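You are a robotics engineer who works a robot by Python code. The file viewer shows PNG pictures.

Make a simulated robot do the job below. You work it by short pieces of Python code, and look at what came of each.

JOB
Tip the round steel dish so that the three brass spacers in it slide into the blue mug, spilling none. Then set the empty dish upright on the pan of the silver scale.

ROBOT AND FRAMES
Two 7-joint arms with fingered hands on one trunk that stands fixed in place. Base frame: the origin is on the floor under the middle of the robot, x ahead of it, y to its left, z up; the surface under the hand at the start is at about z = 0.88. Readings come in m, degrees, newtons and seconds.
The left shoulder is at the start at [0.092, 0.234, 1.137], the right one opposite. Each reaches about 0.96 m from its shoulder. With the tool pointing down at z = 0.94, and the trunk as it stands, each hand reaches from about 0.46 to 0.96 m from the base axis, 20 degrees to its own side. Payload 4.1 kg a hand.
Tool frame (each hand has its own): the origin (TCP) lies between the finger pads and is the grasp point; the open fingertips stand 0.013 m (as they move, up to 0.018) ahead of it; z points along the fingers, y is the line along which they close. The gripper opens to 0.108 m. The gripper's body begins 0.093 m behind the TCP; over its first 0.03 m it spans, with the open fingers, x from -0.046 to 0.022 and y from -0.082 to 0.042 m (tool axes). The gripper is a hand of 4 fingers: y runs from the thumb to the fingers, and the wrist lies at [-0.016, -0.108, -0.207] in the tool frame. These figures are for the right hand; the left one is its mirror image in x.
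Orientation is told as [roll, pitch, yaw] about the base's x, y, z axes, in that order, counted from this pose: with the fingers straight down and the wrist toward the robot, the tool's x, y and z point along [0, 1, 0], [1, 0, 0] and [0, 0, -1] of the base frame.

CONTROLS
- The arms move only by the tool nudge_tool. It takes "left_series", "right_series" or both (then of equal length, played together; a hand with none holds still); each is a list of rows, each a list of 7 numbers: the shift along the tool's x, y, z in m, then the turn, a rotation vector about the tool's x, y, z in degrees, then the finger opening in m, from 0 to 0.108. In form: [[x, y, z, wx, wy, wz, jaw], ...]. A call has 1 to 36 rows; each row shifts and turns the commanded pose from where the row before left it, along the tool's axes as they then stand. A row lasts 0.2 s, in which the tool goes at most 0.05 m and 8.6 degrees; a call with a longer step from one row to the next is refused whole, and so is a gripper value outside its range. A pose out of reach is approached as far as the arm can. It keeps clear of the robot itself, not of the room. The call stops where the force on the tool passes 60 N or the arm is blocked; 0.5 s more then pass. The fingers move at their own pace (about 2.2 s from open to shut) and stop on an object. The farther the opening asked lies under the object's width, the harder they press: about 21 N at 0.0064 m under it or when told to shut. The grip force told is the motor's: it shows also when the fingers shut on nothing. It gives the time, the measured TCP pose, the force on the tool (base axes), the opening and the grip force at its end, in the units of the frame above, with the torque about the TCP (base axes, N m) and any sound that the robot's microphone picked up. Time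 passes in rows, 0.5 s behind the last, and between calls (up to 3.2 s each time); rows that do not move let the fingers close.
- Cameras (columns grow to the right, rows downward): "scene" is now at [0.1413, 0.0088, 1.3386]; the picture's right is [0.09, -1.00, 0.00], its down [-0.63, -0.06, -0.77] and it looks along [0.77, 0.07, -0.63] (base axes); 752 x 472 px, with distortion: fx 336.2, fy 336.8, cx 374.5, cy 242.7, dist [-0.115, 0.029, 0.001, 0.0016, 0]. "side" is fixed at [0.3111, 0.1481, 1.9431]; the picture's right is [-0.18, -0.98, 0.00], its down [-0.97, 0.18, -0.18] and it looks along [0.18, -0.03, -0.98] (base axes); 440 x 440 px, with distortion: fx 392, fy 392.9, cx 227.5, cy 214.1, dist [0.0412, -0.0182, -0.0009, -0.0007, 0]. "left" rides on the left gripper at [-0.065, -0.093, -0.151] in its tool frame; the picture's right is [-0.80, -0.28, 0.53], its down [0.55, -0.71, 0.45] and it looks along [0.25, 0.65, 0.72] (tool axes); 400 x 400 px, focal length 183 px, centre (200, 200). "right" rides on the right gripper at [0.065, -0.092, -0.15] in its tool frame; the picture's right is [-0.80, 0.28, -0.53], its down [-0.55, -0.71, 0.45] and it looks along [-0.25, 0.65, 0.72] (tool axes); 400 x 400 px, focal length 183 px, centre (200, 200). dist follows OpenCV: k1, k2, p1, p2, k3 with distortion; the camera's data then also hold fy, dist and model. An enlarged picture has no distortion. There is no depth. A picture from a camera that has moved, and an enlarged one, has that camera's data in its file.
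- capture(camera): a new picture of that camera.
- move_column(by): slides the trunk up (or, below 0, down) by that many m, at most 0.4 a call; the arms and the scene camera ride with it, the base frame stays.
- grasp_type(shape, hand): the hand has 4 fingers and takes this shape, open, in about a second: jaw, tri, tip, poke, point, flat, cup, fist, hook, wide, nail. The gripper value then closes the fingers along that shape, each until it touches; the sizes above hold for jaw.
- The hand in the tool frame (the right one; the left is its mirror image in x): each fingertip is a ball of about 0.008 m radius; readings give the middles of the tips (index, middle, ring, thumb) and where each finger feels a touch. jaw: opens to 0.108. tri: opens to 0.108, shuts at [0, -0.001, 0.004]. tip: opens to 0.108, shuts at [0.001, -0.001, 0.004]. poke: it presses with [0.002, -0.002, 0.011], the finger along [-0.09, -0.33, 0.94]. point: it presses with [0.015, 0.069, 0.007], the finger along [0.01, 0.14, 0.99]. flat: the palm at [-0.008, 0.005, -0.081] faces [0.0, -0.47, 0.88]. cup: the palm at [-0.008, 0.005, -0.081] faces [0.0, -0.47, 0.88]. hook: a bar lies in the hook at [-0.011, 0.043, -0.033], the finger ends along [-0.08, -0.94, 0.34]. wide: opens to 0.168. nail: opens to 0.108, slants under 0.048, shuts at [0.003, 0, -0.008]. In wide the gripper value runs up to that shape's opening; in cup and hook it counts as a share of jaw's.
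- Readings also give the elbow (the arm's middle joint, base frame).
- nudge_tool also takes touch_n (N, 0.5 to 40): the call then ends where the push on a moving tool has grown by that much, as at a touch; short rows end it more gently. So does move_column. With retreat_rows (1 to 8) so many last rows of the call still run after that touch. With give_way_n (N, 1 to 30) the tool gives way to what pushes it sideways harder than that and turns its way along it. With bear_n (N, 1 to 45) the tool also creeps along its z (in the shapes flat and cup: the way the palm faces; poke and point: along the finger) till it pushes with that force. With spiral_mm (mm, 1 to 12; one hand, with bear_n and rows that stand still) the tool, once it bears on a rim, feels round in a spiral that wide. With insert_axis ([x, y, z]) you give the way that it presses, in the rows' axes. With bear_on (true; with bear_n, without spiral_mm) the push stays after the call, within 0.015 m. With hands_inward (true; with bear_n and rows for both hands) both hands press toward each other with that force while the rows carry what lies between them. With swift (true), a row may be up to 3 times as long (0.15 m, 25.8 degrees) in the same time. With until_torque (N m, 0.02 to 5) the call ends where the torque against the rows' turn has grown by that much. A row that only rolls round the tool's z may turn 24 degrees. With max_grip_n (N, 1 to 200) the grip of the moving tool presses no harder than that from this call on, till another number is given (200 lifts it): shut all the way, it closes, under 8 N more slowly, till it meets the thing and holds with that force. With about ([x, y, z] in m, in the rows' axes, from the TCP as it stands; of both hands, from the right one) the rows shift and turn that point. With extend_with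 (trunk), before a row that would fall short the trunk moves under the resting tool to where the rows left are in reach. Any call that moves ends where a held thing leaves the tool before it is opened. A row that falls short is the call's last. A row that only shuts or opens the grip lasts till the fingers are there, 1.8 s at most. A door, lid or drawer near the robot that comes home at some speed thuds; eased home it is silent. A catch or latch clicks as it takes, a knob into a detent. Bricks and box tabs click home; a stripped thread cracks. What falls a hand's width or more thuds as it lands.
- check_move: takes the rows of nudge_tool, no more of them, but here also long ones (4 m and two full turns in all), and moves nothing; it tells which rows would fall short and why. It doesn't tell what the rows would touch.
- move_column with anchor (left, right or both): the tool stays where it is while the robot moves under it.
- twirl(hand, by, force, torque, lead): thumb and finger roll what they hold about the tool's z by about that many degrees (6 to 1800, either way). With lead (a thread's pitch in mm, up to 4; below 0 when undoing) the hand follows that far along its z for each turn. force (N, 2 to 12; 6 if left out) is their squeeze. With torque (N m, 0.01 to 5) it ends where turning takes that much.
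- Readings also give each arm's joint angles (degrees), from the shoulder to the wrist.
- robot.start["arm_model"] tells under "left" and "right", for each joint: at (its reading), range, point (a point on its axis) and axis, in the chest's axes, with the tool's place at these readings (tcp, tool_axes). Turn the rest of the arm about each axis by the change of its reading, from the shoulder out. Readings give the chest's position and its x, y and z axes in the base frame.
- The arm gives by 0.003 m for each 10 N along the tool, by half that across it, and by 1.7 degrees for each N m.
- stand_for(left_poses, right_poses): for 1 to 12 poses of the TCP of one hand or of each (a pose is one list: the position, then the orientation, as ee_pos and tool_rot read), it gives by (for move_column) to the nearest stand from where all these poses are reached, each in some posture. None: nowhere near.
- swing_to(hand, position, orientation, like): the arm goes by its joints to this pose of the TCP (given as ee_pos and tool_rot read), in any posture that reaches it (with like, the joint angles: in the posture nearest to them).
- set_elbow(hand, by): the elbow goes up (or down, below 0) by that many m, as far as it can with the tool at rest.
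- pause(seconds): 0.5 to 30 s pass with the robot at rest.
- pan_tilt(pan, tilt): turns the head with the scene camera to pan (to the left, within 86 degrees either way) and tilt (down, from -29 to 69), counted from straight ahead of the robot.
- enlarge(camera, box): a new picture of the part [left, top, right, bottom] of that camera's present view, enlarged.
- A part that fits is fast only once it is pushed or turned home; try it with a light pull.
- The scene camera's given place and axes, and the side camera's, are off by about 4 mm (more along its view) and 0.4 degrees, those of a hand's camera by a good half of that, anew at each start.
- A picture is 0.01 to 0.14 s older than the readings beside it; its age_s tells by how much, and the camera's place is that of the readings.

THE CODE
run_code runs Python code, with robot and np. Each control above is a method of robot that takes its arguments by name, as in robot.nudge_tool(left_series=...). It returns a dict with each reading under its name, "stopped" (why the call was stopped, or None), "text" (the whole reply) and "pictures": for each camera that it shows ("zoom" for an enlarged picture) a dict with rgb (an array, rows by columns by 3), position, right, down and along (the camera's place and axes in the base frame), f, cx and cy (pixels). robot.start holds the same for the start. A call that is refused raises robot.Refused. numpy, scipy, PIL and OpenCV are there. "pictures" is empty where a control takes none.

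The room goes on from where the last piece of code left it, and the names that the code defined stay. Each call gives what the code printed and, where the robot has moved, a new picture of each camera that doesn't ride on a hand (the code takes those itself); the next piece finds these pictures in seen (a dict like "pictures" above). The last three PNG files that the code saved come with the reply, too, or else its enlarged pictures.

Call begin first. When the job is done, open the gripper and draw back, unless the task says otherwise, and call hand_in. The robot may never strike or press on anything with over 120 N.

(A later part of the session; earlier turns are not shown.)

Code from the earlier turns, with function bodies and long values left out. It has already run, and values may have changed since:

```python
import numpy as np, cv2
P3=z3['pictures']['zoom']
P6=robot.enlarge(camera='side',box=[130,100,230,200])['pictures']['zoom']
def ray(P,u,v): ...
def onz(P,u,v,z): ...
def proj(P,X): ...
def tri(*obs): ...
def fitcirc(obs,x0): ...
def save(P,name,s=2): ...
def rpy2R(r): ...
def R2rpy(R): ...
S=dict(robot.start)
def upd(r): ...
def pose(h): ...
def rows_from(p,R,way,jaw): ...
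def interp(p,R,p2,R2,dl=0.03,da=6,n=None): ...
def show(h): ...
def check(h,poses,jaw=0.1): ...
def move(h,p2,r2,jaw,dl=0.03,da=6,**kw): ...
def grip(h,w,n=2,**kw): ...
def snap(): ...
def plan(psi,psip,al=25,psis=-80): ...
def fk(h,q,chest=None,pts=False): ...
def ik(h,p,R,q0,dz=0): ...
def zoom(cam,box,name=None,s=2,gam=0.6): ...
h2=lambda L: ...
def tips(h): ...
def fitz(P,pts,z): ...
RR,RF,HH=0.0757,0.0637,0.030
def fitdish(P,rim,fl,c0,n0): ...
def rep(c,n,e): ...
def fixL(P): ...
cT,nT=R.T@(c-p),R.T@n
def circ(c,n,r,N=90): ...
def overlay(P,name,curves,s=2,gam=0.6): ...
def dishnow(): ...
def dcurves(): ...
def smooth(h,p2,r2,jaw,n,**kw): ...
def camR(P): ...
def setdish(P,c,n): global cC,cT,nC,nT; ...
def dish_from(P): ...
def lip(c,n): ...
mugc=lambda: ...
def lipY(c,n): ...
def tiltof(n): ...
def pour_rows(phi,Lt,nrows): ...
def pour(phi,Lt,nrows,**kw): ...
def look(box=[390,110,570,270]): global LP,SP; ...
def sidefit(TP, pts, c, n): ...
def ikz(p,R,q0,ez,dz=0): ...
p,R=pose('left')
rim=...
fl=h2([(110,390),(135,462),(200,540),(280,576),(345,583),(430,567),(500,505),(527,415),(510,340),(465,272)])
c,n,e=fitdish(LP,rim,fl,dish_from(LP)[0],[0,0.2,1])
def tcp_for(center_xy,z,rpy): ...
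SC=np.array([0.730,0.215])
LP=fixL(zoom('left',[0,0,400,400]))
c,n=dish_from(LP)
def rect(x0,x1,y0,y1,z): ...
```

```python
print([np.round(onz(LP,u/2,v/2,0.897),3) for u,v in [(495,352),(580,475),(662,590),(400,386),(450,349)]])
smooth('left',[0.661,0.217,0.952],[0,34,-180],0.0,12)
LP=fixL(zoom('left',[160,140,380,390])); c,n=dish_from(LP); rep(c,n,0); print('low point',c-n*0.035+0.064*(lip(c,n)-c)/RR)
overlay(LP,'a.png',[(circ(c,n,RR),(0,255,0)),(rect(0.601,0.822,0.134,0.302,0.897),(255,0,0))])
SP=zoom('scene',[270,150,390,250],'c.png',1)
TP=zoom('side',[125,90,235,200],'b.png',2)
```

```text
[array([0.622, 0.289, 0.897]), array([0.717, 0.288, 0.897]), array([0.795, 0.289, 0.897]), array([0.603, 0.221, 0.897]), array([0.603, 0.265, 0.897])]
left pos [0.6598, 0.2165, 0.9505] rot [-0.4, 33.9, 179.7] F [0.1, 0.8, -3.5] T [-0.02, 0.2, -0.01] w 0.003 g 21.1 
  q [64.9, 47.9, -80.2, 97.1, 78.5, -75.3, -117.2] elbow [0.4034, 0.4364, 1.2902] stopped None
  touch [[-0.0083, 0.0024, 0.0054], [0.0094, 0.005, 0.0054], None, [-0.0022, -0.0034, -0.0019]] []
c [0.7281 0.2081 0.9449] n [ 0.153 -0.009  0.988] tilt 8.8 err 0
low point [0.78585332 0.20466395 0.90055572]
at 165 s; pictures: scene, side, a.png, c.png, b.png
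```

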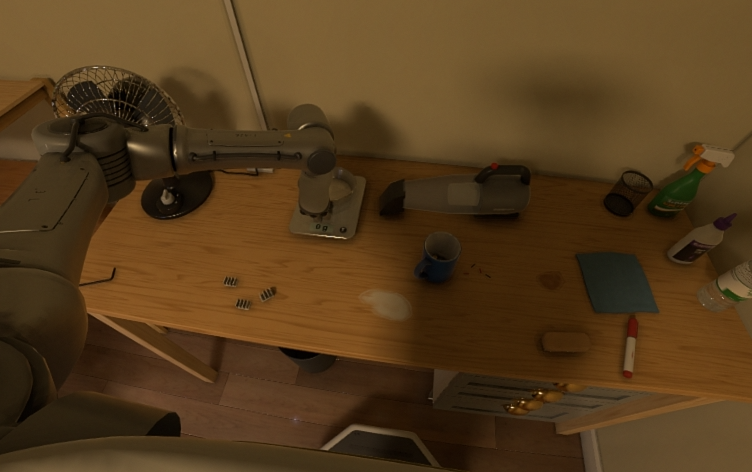

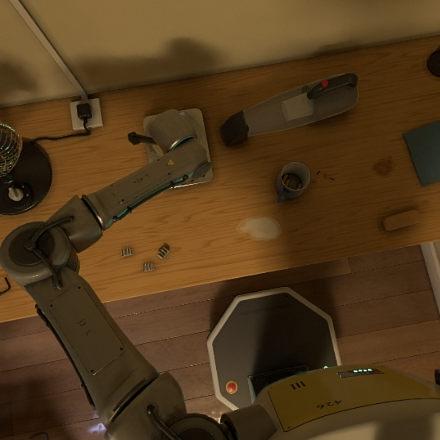

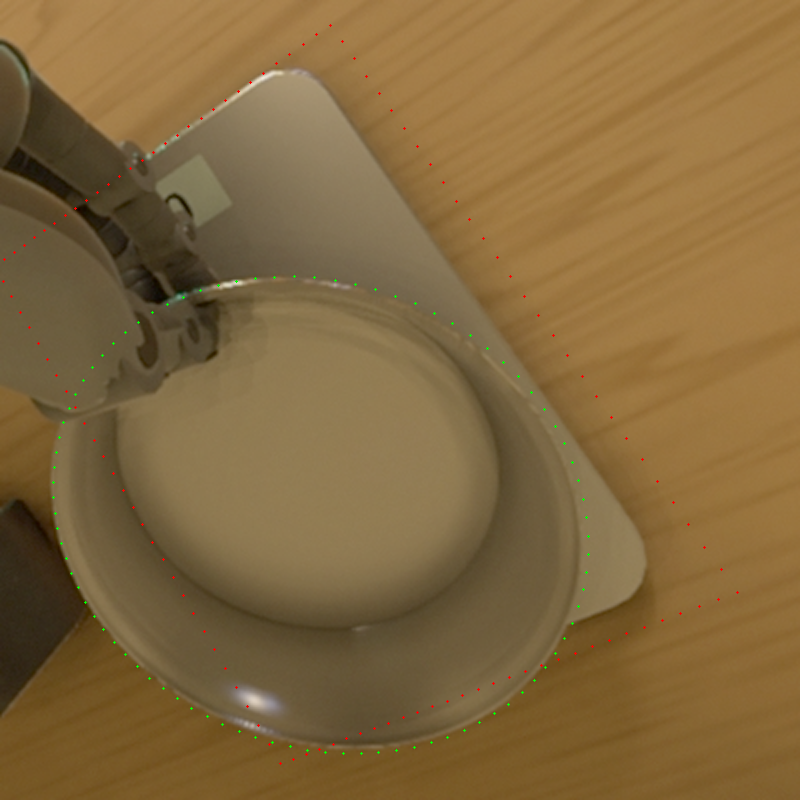

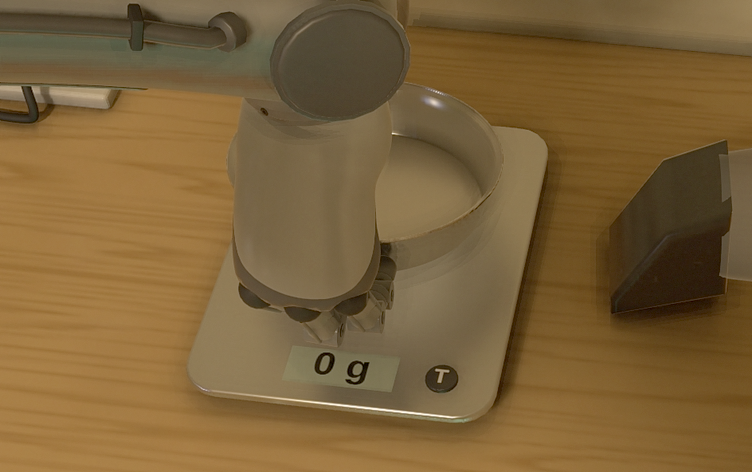

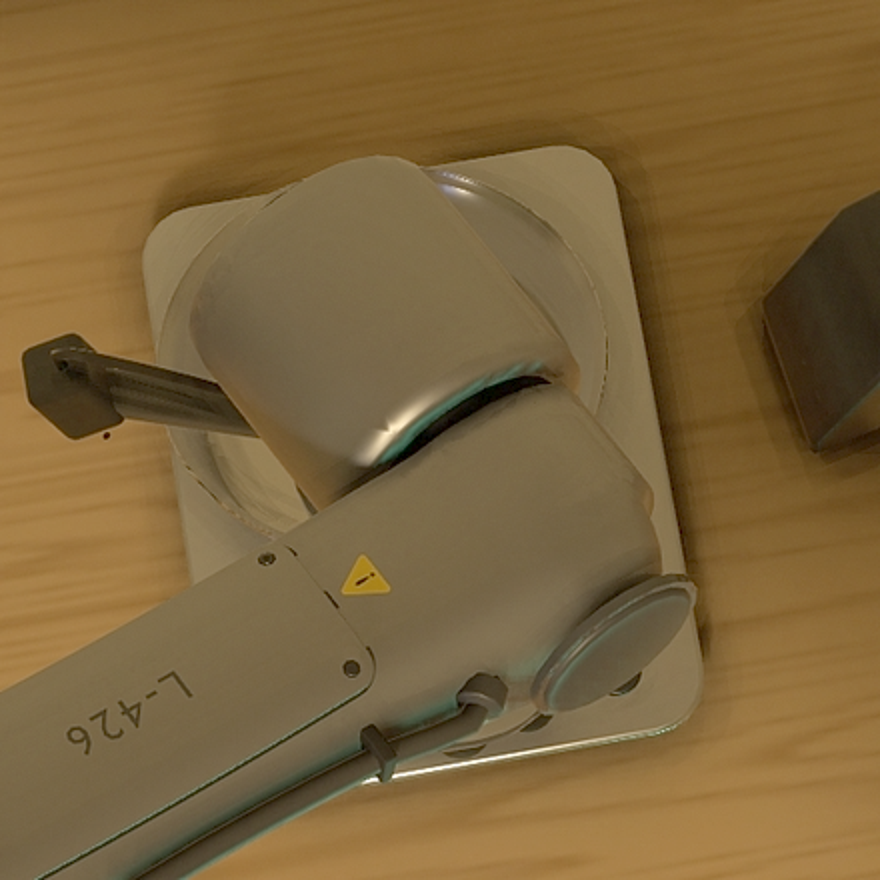

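```python
smooth('left',[0.658,0.2125,0.951],[0,34,-180],0.0,4)
r=move('left',[0.6535,0.2125,0.933],[0,27,-180],0.0,dl=0.0012,da=1,touch_n=5)
r=upd(robot.pause(seconds=1)); show('left'); print(r.get('left_touch'))
LP=fixL(zoom('left',[150,170,380,400],'a.png'))
SP=zoom('scene',[270,150,390,250],'c.png',1)
```

```text
left pos [0.6591, 0.2134, 0.952] rot [-0.1, 34.1, 179.8] F [-0.4, 0.5, -3.4] T [0.0, 0.18, -0.01] w 0.003 g 20.9 
  q [64.9, 48.0, -80.1, 97.6, 78.4, -75.1, -116.8] elbow [0.4044, 0.4392, 1.2886] stopped None
  touch [[-0.0074, 0.0032, 0.0046], [0.0106, 0.005, 0.006], None, [-0.0018, -0.0037, -0.0021]] []
left pos [0.6543, 0.2103, 0.9327] rot [0.2, 27.1, -179.7] F [-0.1, -0.6, -0.6] T [0.02, 0.07, -0.01] w 0.0036 g 21.3 
  q [65.1, 44.6, -79.5, 90.5, 85.3, -78.5, -121.9] elbow [0.4132, 0.4226, 1.2783] stopped None
left pos [0.6542, 0.2104, 0.9327] rot [0.2, 27.1, -179.7] F [-0.5, -0.7, -1.2] T [0.0, 0.1, 0.0] w 0.003 g 21.2 
  q [65.1, 44.6, -79.5, 90.5, 85.3, -78.5, -121.9] elbow [0.4132, 0.4226, 1.2783] stopped None
[[-0.0076, 0.0029, 0.0041], [0.011, 0.0034, 0.0063], None, [-0.0022, -0.0005, 0.0009]]
at 171 s; pictures: scene, side, a.png, c.png
```

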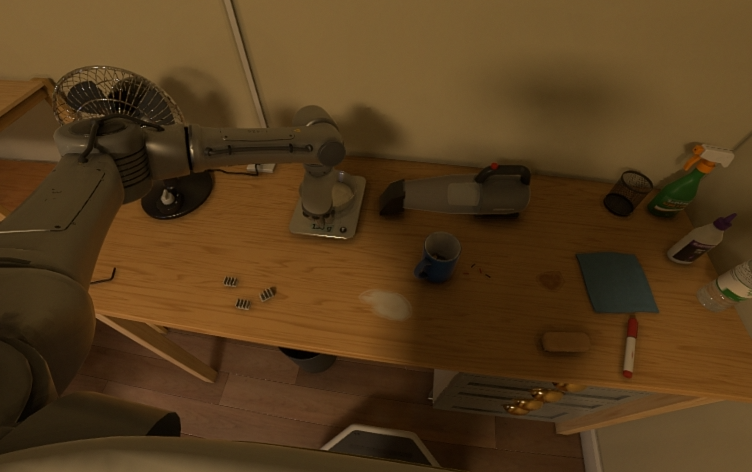

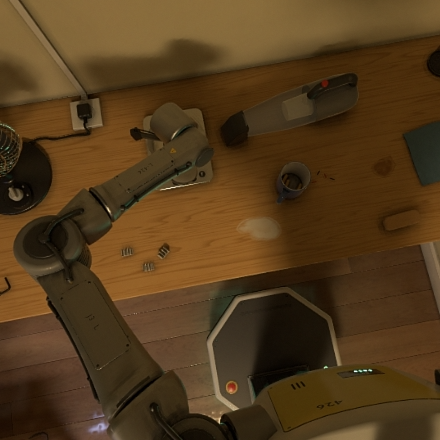

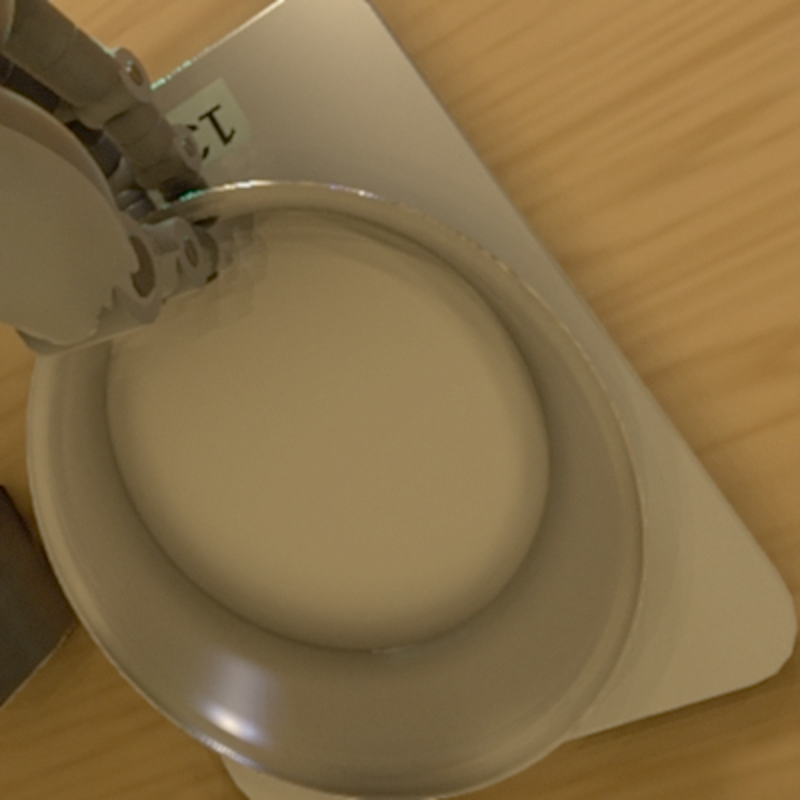

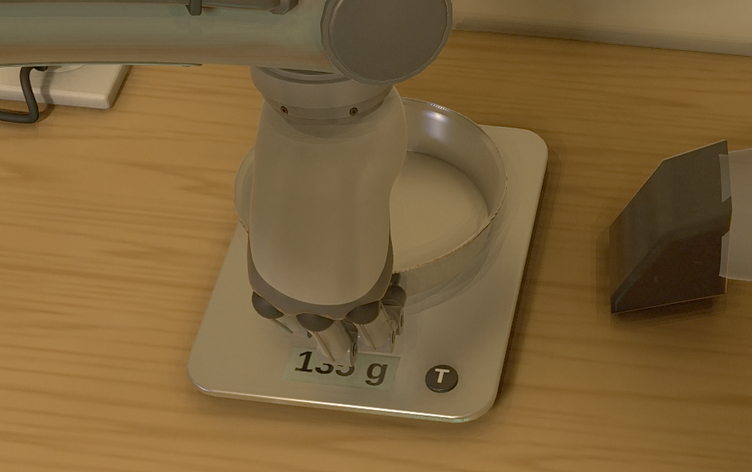

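```python
r=move('left',[0.6535,0.2115,0.921],[0,23,-180],0.0,dl=0.0007,da=0.4,touch_n=3)
r=upd(robot.pause(seconds=1)); show('left'); print(r.get('left_touch'), tips('left'))
LP=fixL(zoom('left',[150,170,380,400],'a.png'))
SP=zoom('scene',[270,150,390,250],'c.png',1)
```

```text
left pos [0.6542, 0.2125, 0.9249] rot [0.0, 23.8, -179.9] F [0.7, -1.0, -1.7] T [-0.01, 0.03, -0.03] w 0.0037 g 20.9 
  q [65.2, 42.6, -79.3, 86.1, 88.0, -80.5, -125.0] elbow [0.4187, 0.4069, 1.2729] stopped stopped in row 16 (left hand): the force on the tool changed by as much as was asked; the commanded pose now lies on the row's line, as far along as the tool got
left pos [0.6535, 0.2133, 0.925] rot [0.1, 23.9, 180.0] F [0.0, -0.1, -1.5] T [0.0, 0.06, -0.03] w 0.0037 g 21.0 
  q [65.1, 42.6, -79.3, 86.1, 88.0, -80.5, -125.1] elbow [0.4207, 0.4113, 1.2749] stopped None
[[-0.0065, 0.0024, 0.0025], [0.0098, 0.0036, 0.0055], None, [-0.0016, -0.0003, 0.0015]] [[0.64741709 0.2207951  0.91922751]
 [0.64711918 0.20359321 0.91792516]
 [0.64832989 0.18629899 0.9221042 ]
 [0.65814245 0.21559773 0.92563094]]
at 176 s; pictures: scene, side, a.png, c.png
```

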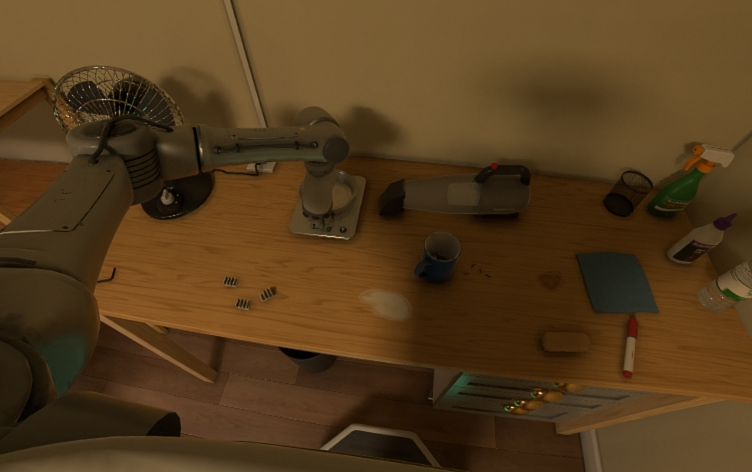

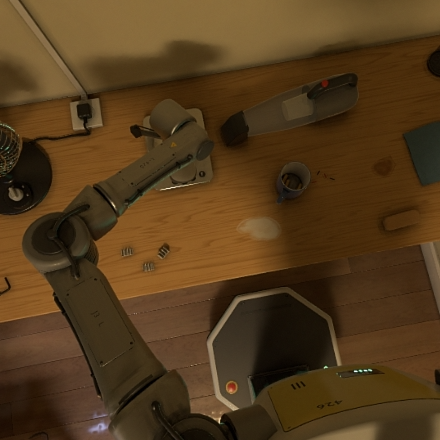

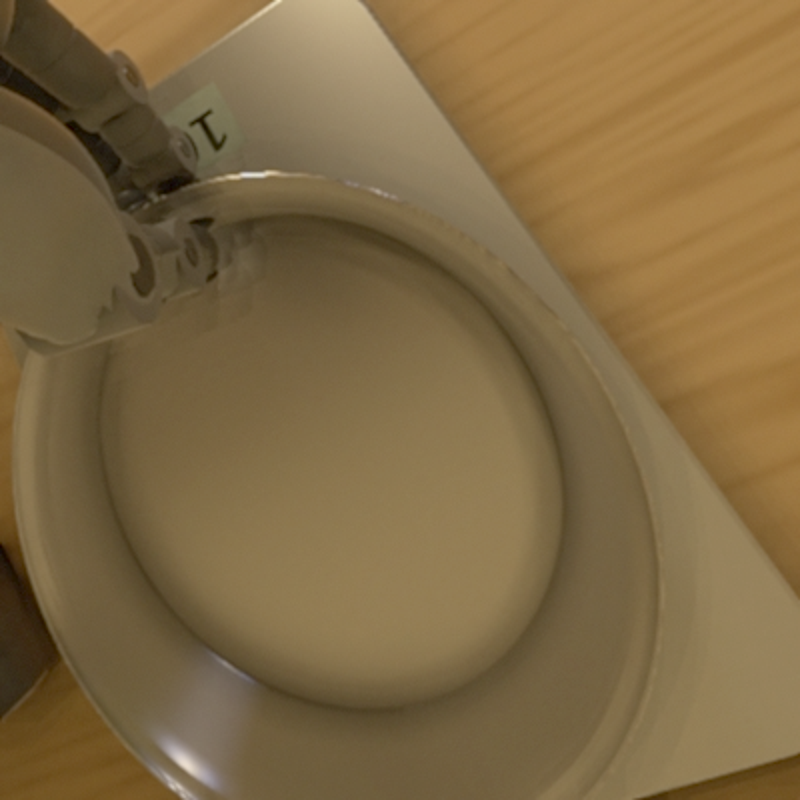

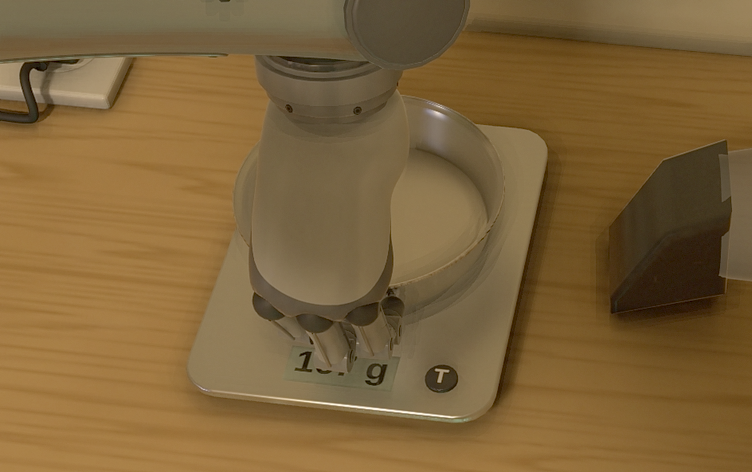

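```python
for i in range(5):
    p,R=pose('left'); d=R.T@np.array([0,0,-0.001])
    upd(robot.nudge_tool(left_series=[[*map(float,d),0,0,0,0.0]]))
    r=upd(robot.pause(seconds=1)); print(S['left_ee_pos'],S['left_contact_force'],S['left_ft_torque'],r.get('left_touch'))
    if S['left_contact_force'][2]>-0.3: break
LP=fixL(zoom('left',[150,170,380,400],'a.png'))
SP=zoom('scene',[270,150,390,250],'c.png',1)
```

```text
[0.6538, 0.2142, 0.924] [-0.3, -0.5, 0.4] [0.0, 0.05, -0.03] [[-0.0066, 0.0033, 0.0037], [0.01, 0.0039, 0.0048], None, [-0.0023, 0.0001, 0.0016]]
at 178 s; pictures: scene, side, a.png, c.png
```

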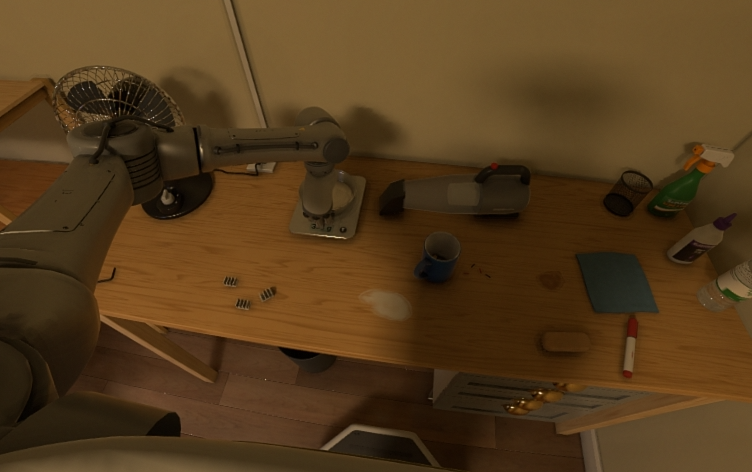

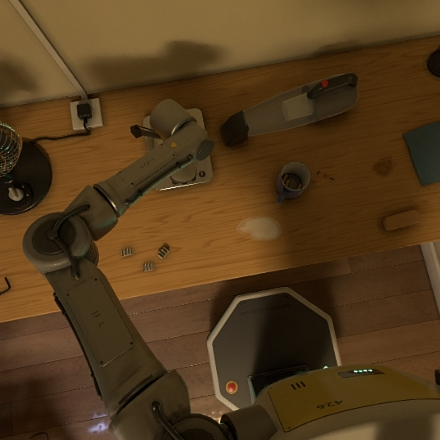

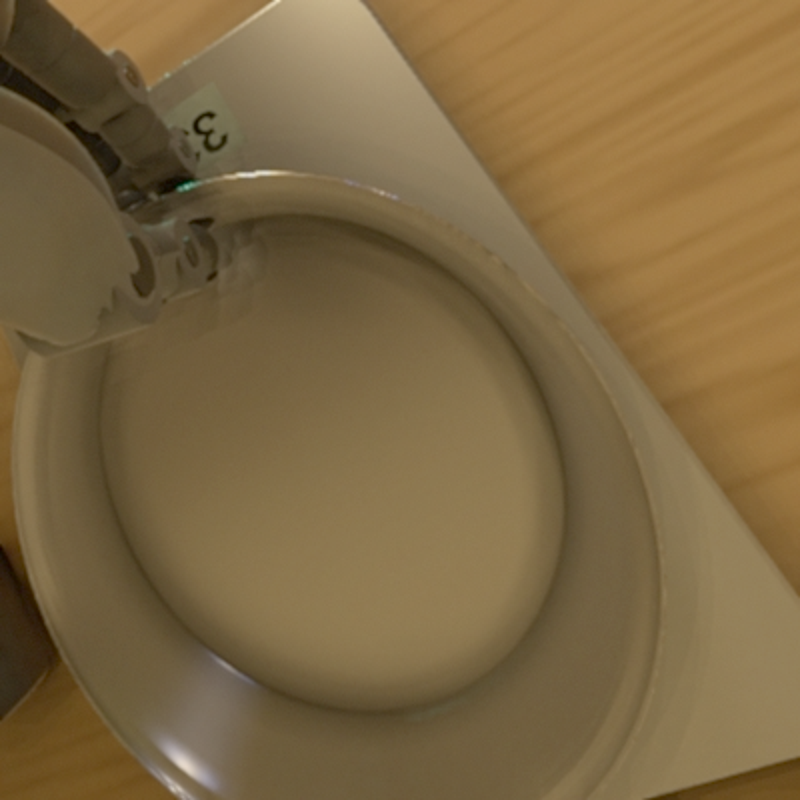

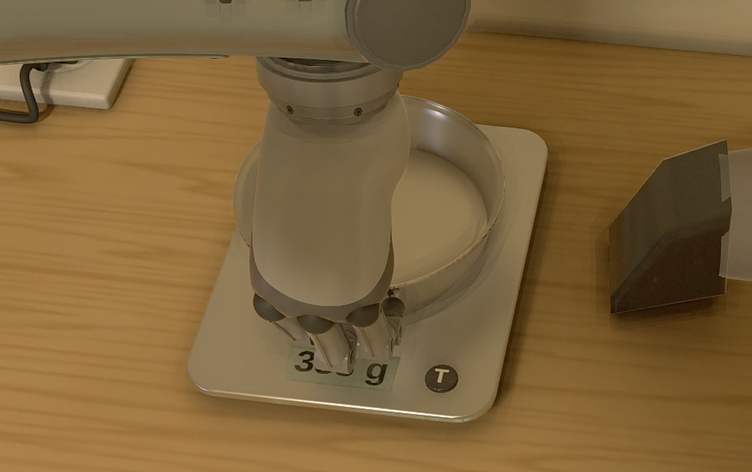

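```python
grip('left',0.012); r=grip('left',0.026); show('left'); print(r.get('left_touch'),r.get('heard'))
r=upd(robot.nudge_tool(left_series=[[0,0,-0.006,0,0,0,0.026]]*8,touch_n=3)); show('left'); print(r.get('left_touch'),r.get('heard'))
LP=fixL(zoom('left',[150,170,380,400],'a.png'))
SP=zoom('scene',[270,150,390,250],'c.png',1)
```

```text
0.012 0.0117 0.0 [[-0.0082, 0.0122, 0.0043], [0.0102, 0.0133, 0.0041], [0.0271, 0.0143, 0.0004], [-0.0005, -0.0133, 0.0028]]
0.026 0.0241 0.1 [[-0.0089, 0.0206, 0.0041], [0.0098, 0.0211, 0.0037], [0.0273, 0.0216, -0.0003], [0.0007, -0.0207, 0.0026]]
left pos [0.6537, 0.2127, 0.9229] rot [-0.1, 23.3, -180.0] F [0.9, 1.0, -0.3] T [0.0, 0.04, -0.01] w 0.0241 g 0.1 
  q [65.1, 42.3, -79.3, 85.3, 88.5, -80.9, -125.6] elbow [0.4182, 0.4069, 1.2713] stopped None
None None
left pos [0.6348, 0.2116, 0.9673] rot [-0.1, 23.4, -180.0] F [0.7, 0.1, 0.4] T [-0.03, -0.01, -0.02] w 0.0241 g 0.1 
  q [66.8, 47.1, -77.4, 94.5, 90.2, -83.5, -120.8] elbow [0.4098, 0.4294, 1.2971] stopped None
None None
at 182 s; pictures: scene, side, a.png, c.png
```

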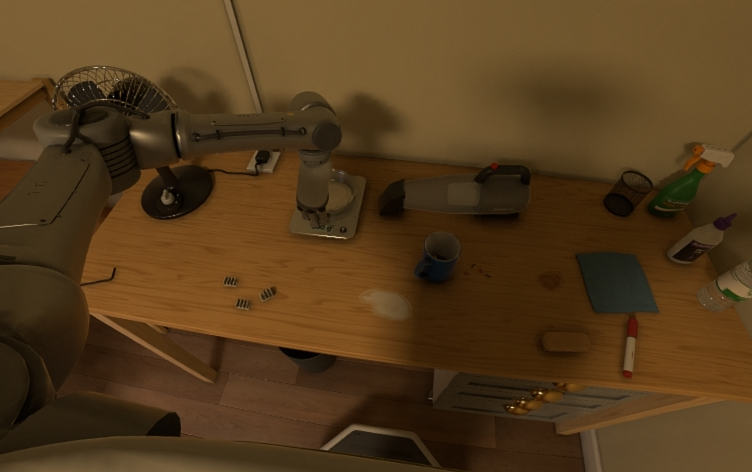

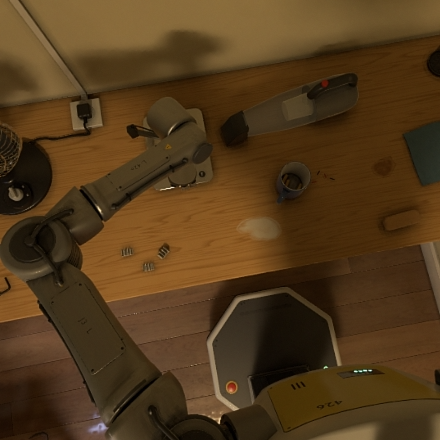

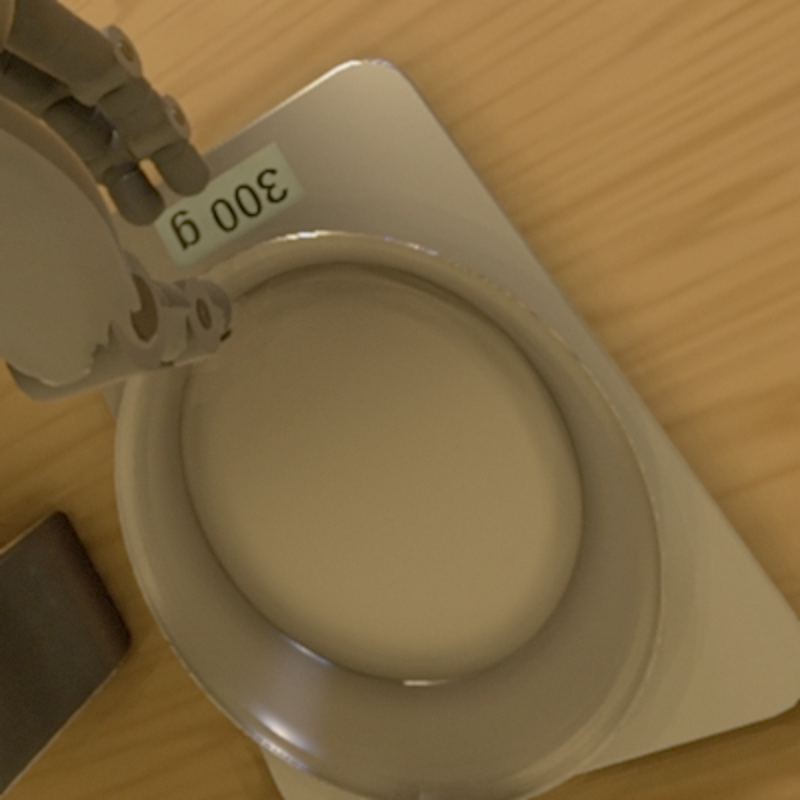

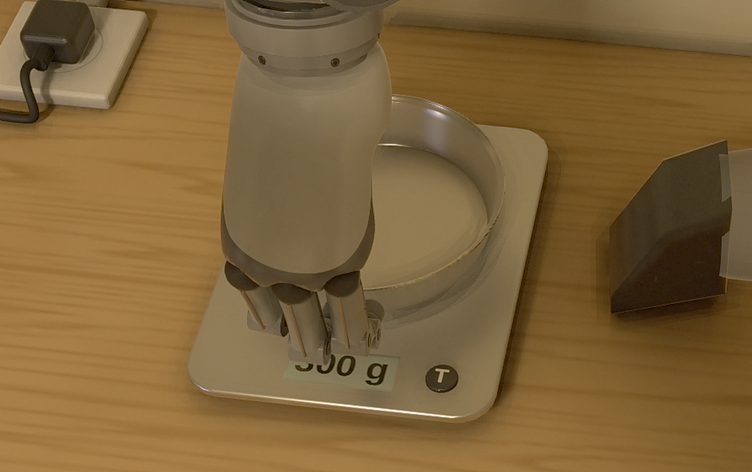

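```python
move('left',[0.62,0.215,1.12],[0,15,-180],0.06)
move('left',[0.57,0.27,1.28],[0,5,-90],0.108)
move('left',[0.55,0.39,1.42],[0,0,-20],0.108)
upd(robot.nudge_tool(right_series=[[0,0,0,0,0,0,0.108]]))
upd(robot.pause(seconds=2))
A=zoom('side',[125,90,235,200],'a.png',2)
B=zoom('side',[265,150,325,210],'b.png',2)
C=zoom('scene',[210,140,540,340],'c.png',1)
```

```text
left pos [0.6216, 0.2176, 1.1201] rot [0.2, 15.2, 179.9] F [-0.4, 0.0, 0.1] T [-0.02, -0.01, 0.01] w 0.0583 g 0.1 
  q [77.8, 52.1, -70.0, 95.6, 109.0, -99.9, -119.9] elbow [0.4144, 0.4368, 1.3758] stopped None
left pos [0.5682, 0.2708, 1.2797] rot [-0.1, 5.0, -89.7] F [-0.2, 0.0, -0.7] T [-0.01, 0.0, 0.0] w 0.1051 g 0.1 
  q [84.4, 79.7, -64.8, 108.0, 127.4, -73.3, -43.1] elbow [0.2947, 0.5474, 1.4724] stopped None
left pos [0.5505, 0.3877, 1.4205] rot [0.0, 0.0, -20.3] F [0.0, -0.6, -0.9] T [0.04, 0.0, 0.03] w 0.1051 g 0.1 
  q [94.9, 100.6, -64.5, 117.7, 105.3, -70.7, 23.5] elbow [0.161, 0.5871, 1.5107] stopped None
at 196 s; pictures: scene, side, a.png, b.png, c.png
```

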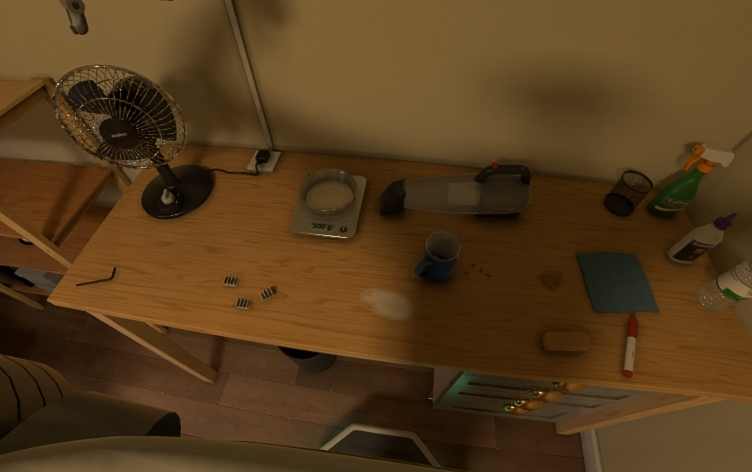

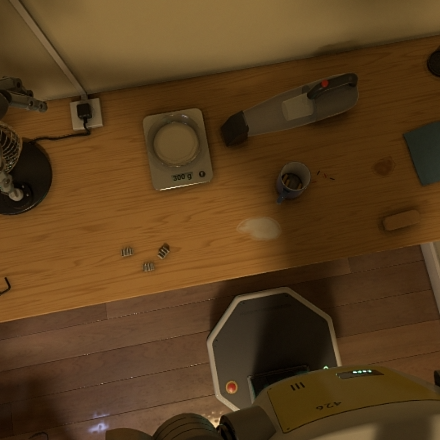

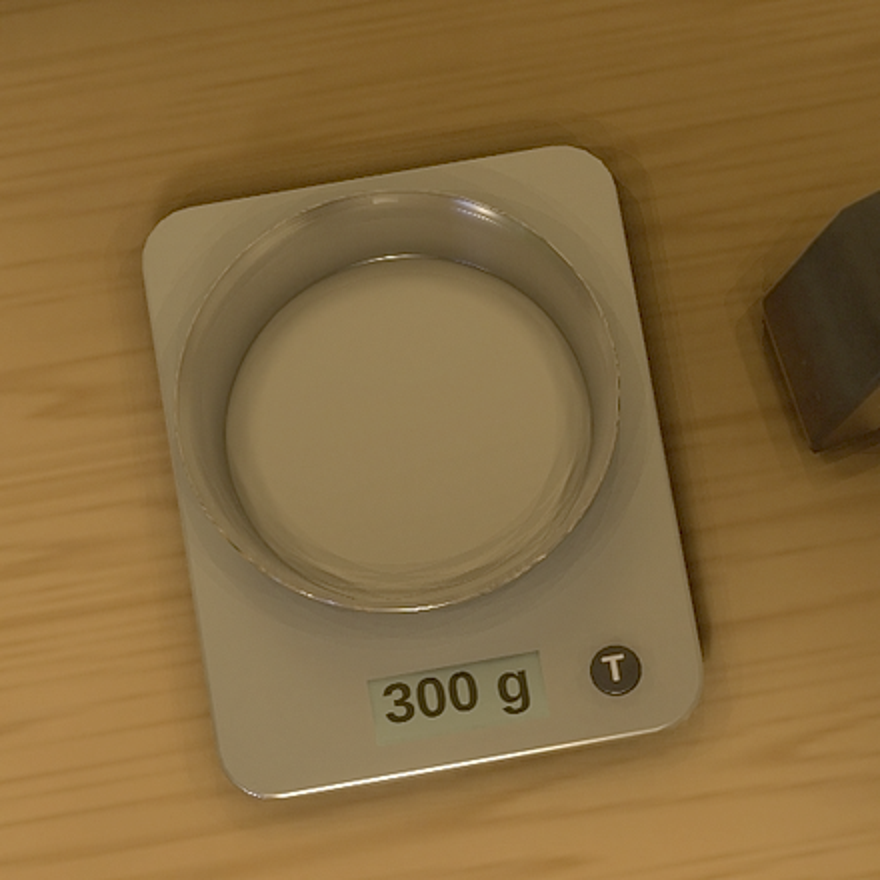

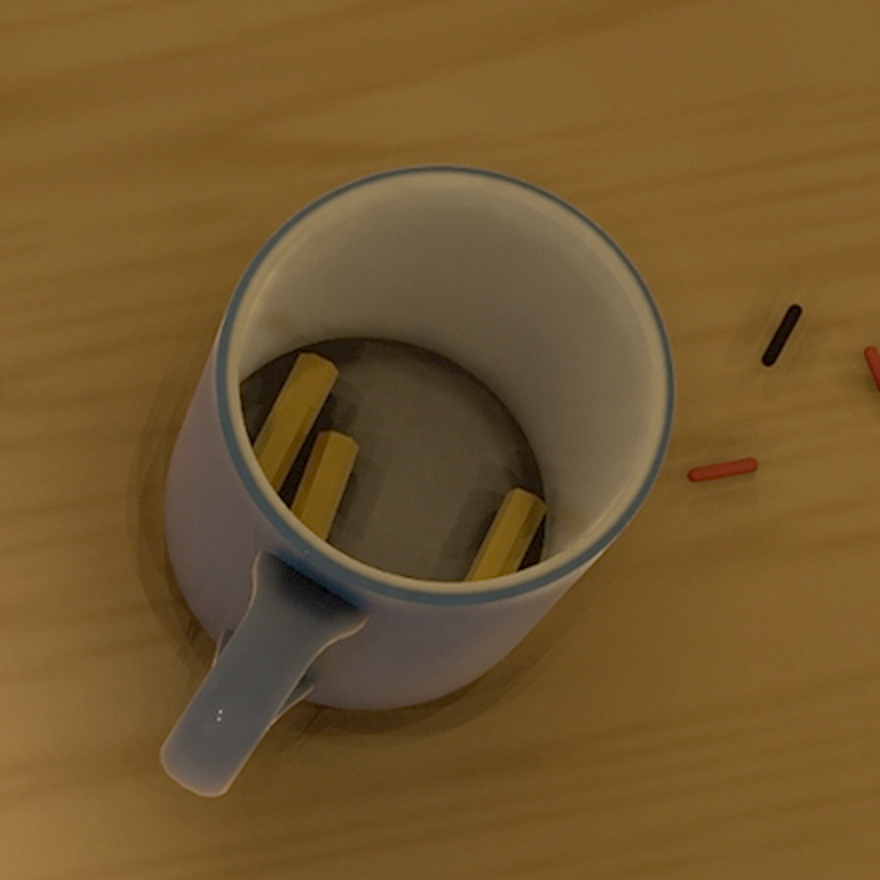

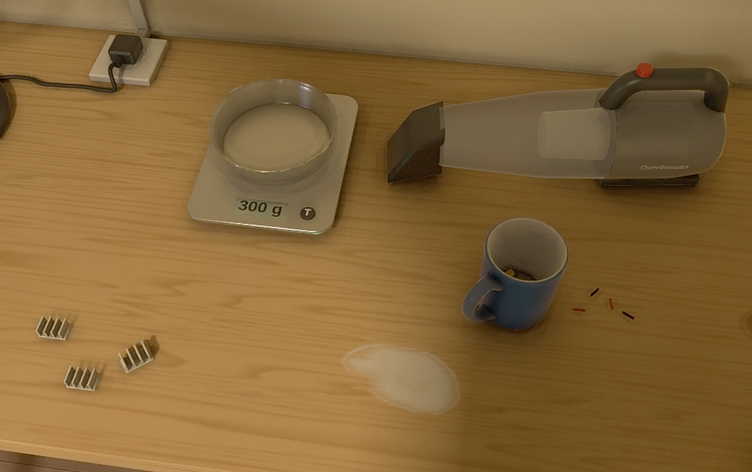

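Request:
hand_in()

```text
Handed in.
```

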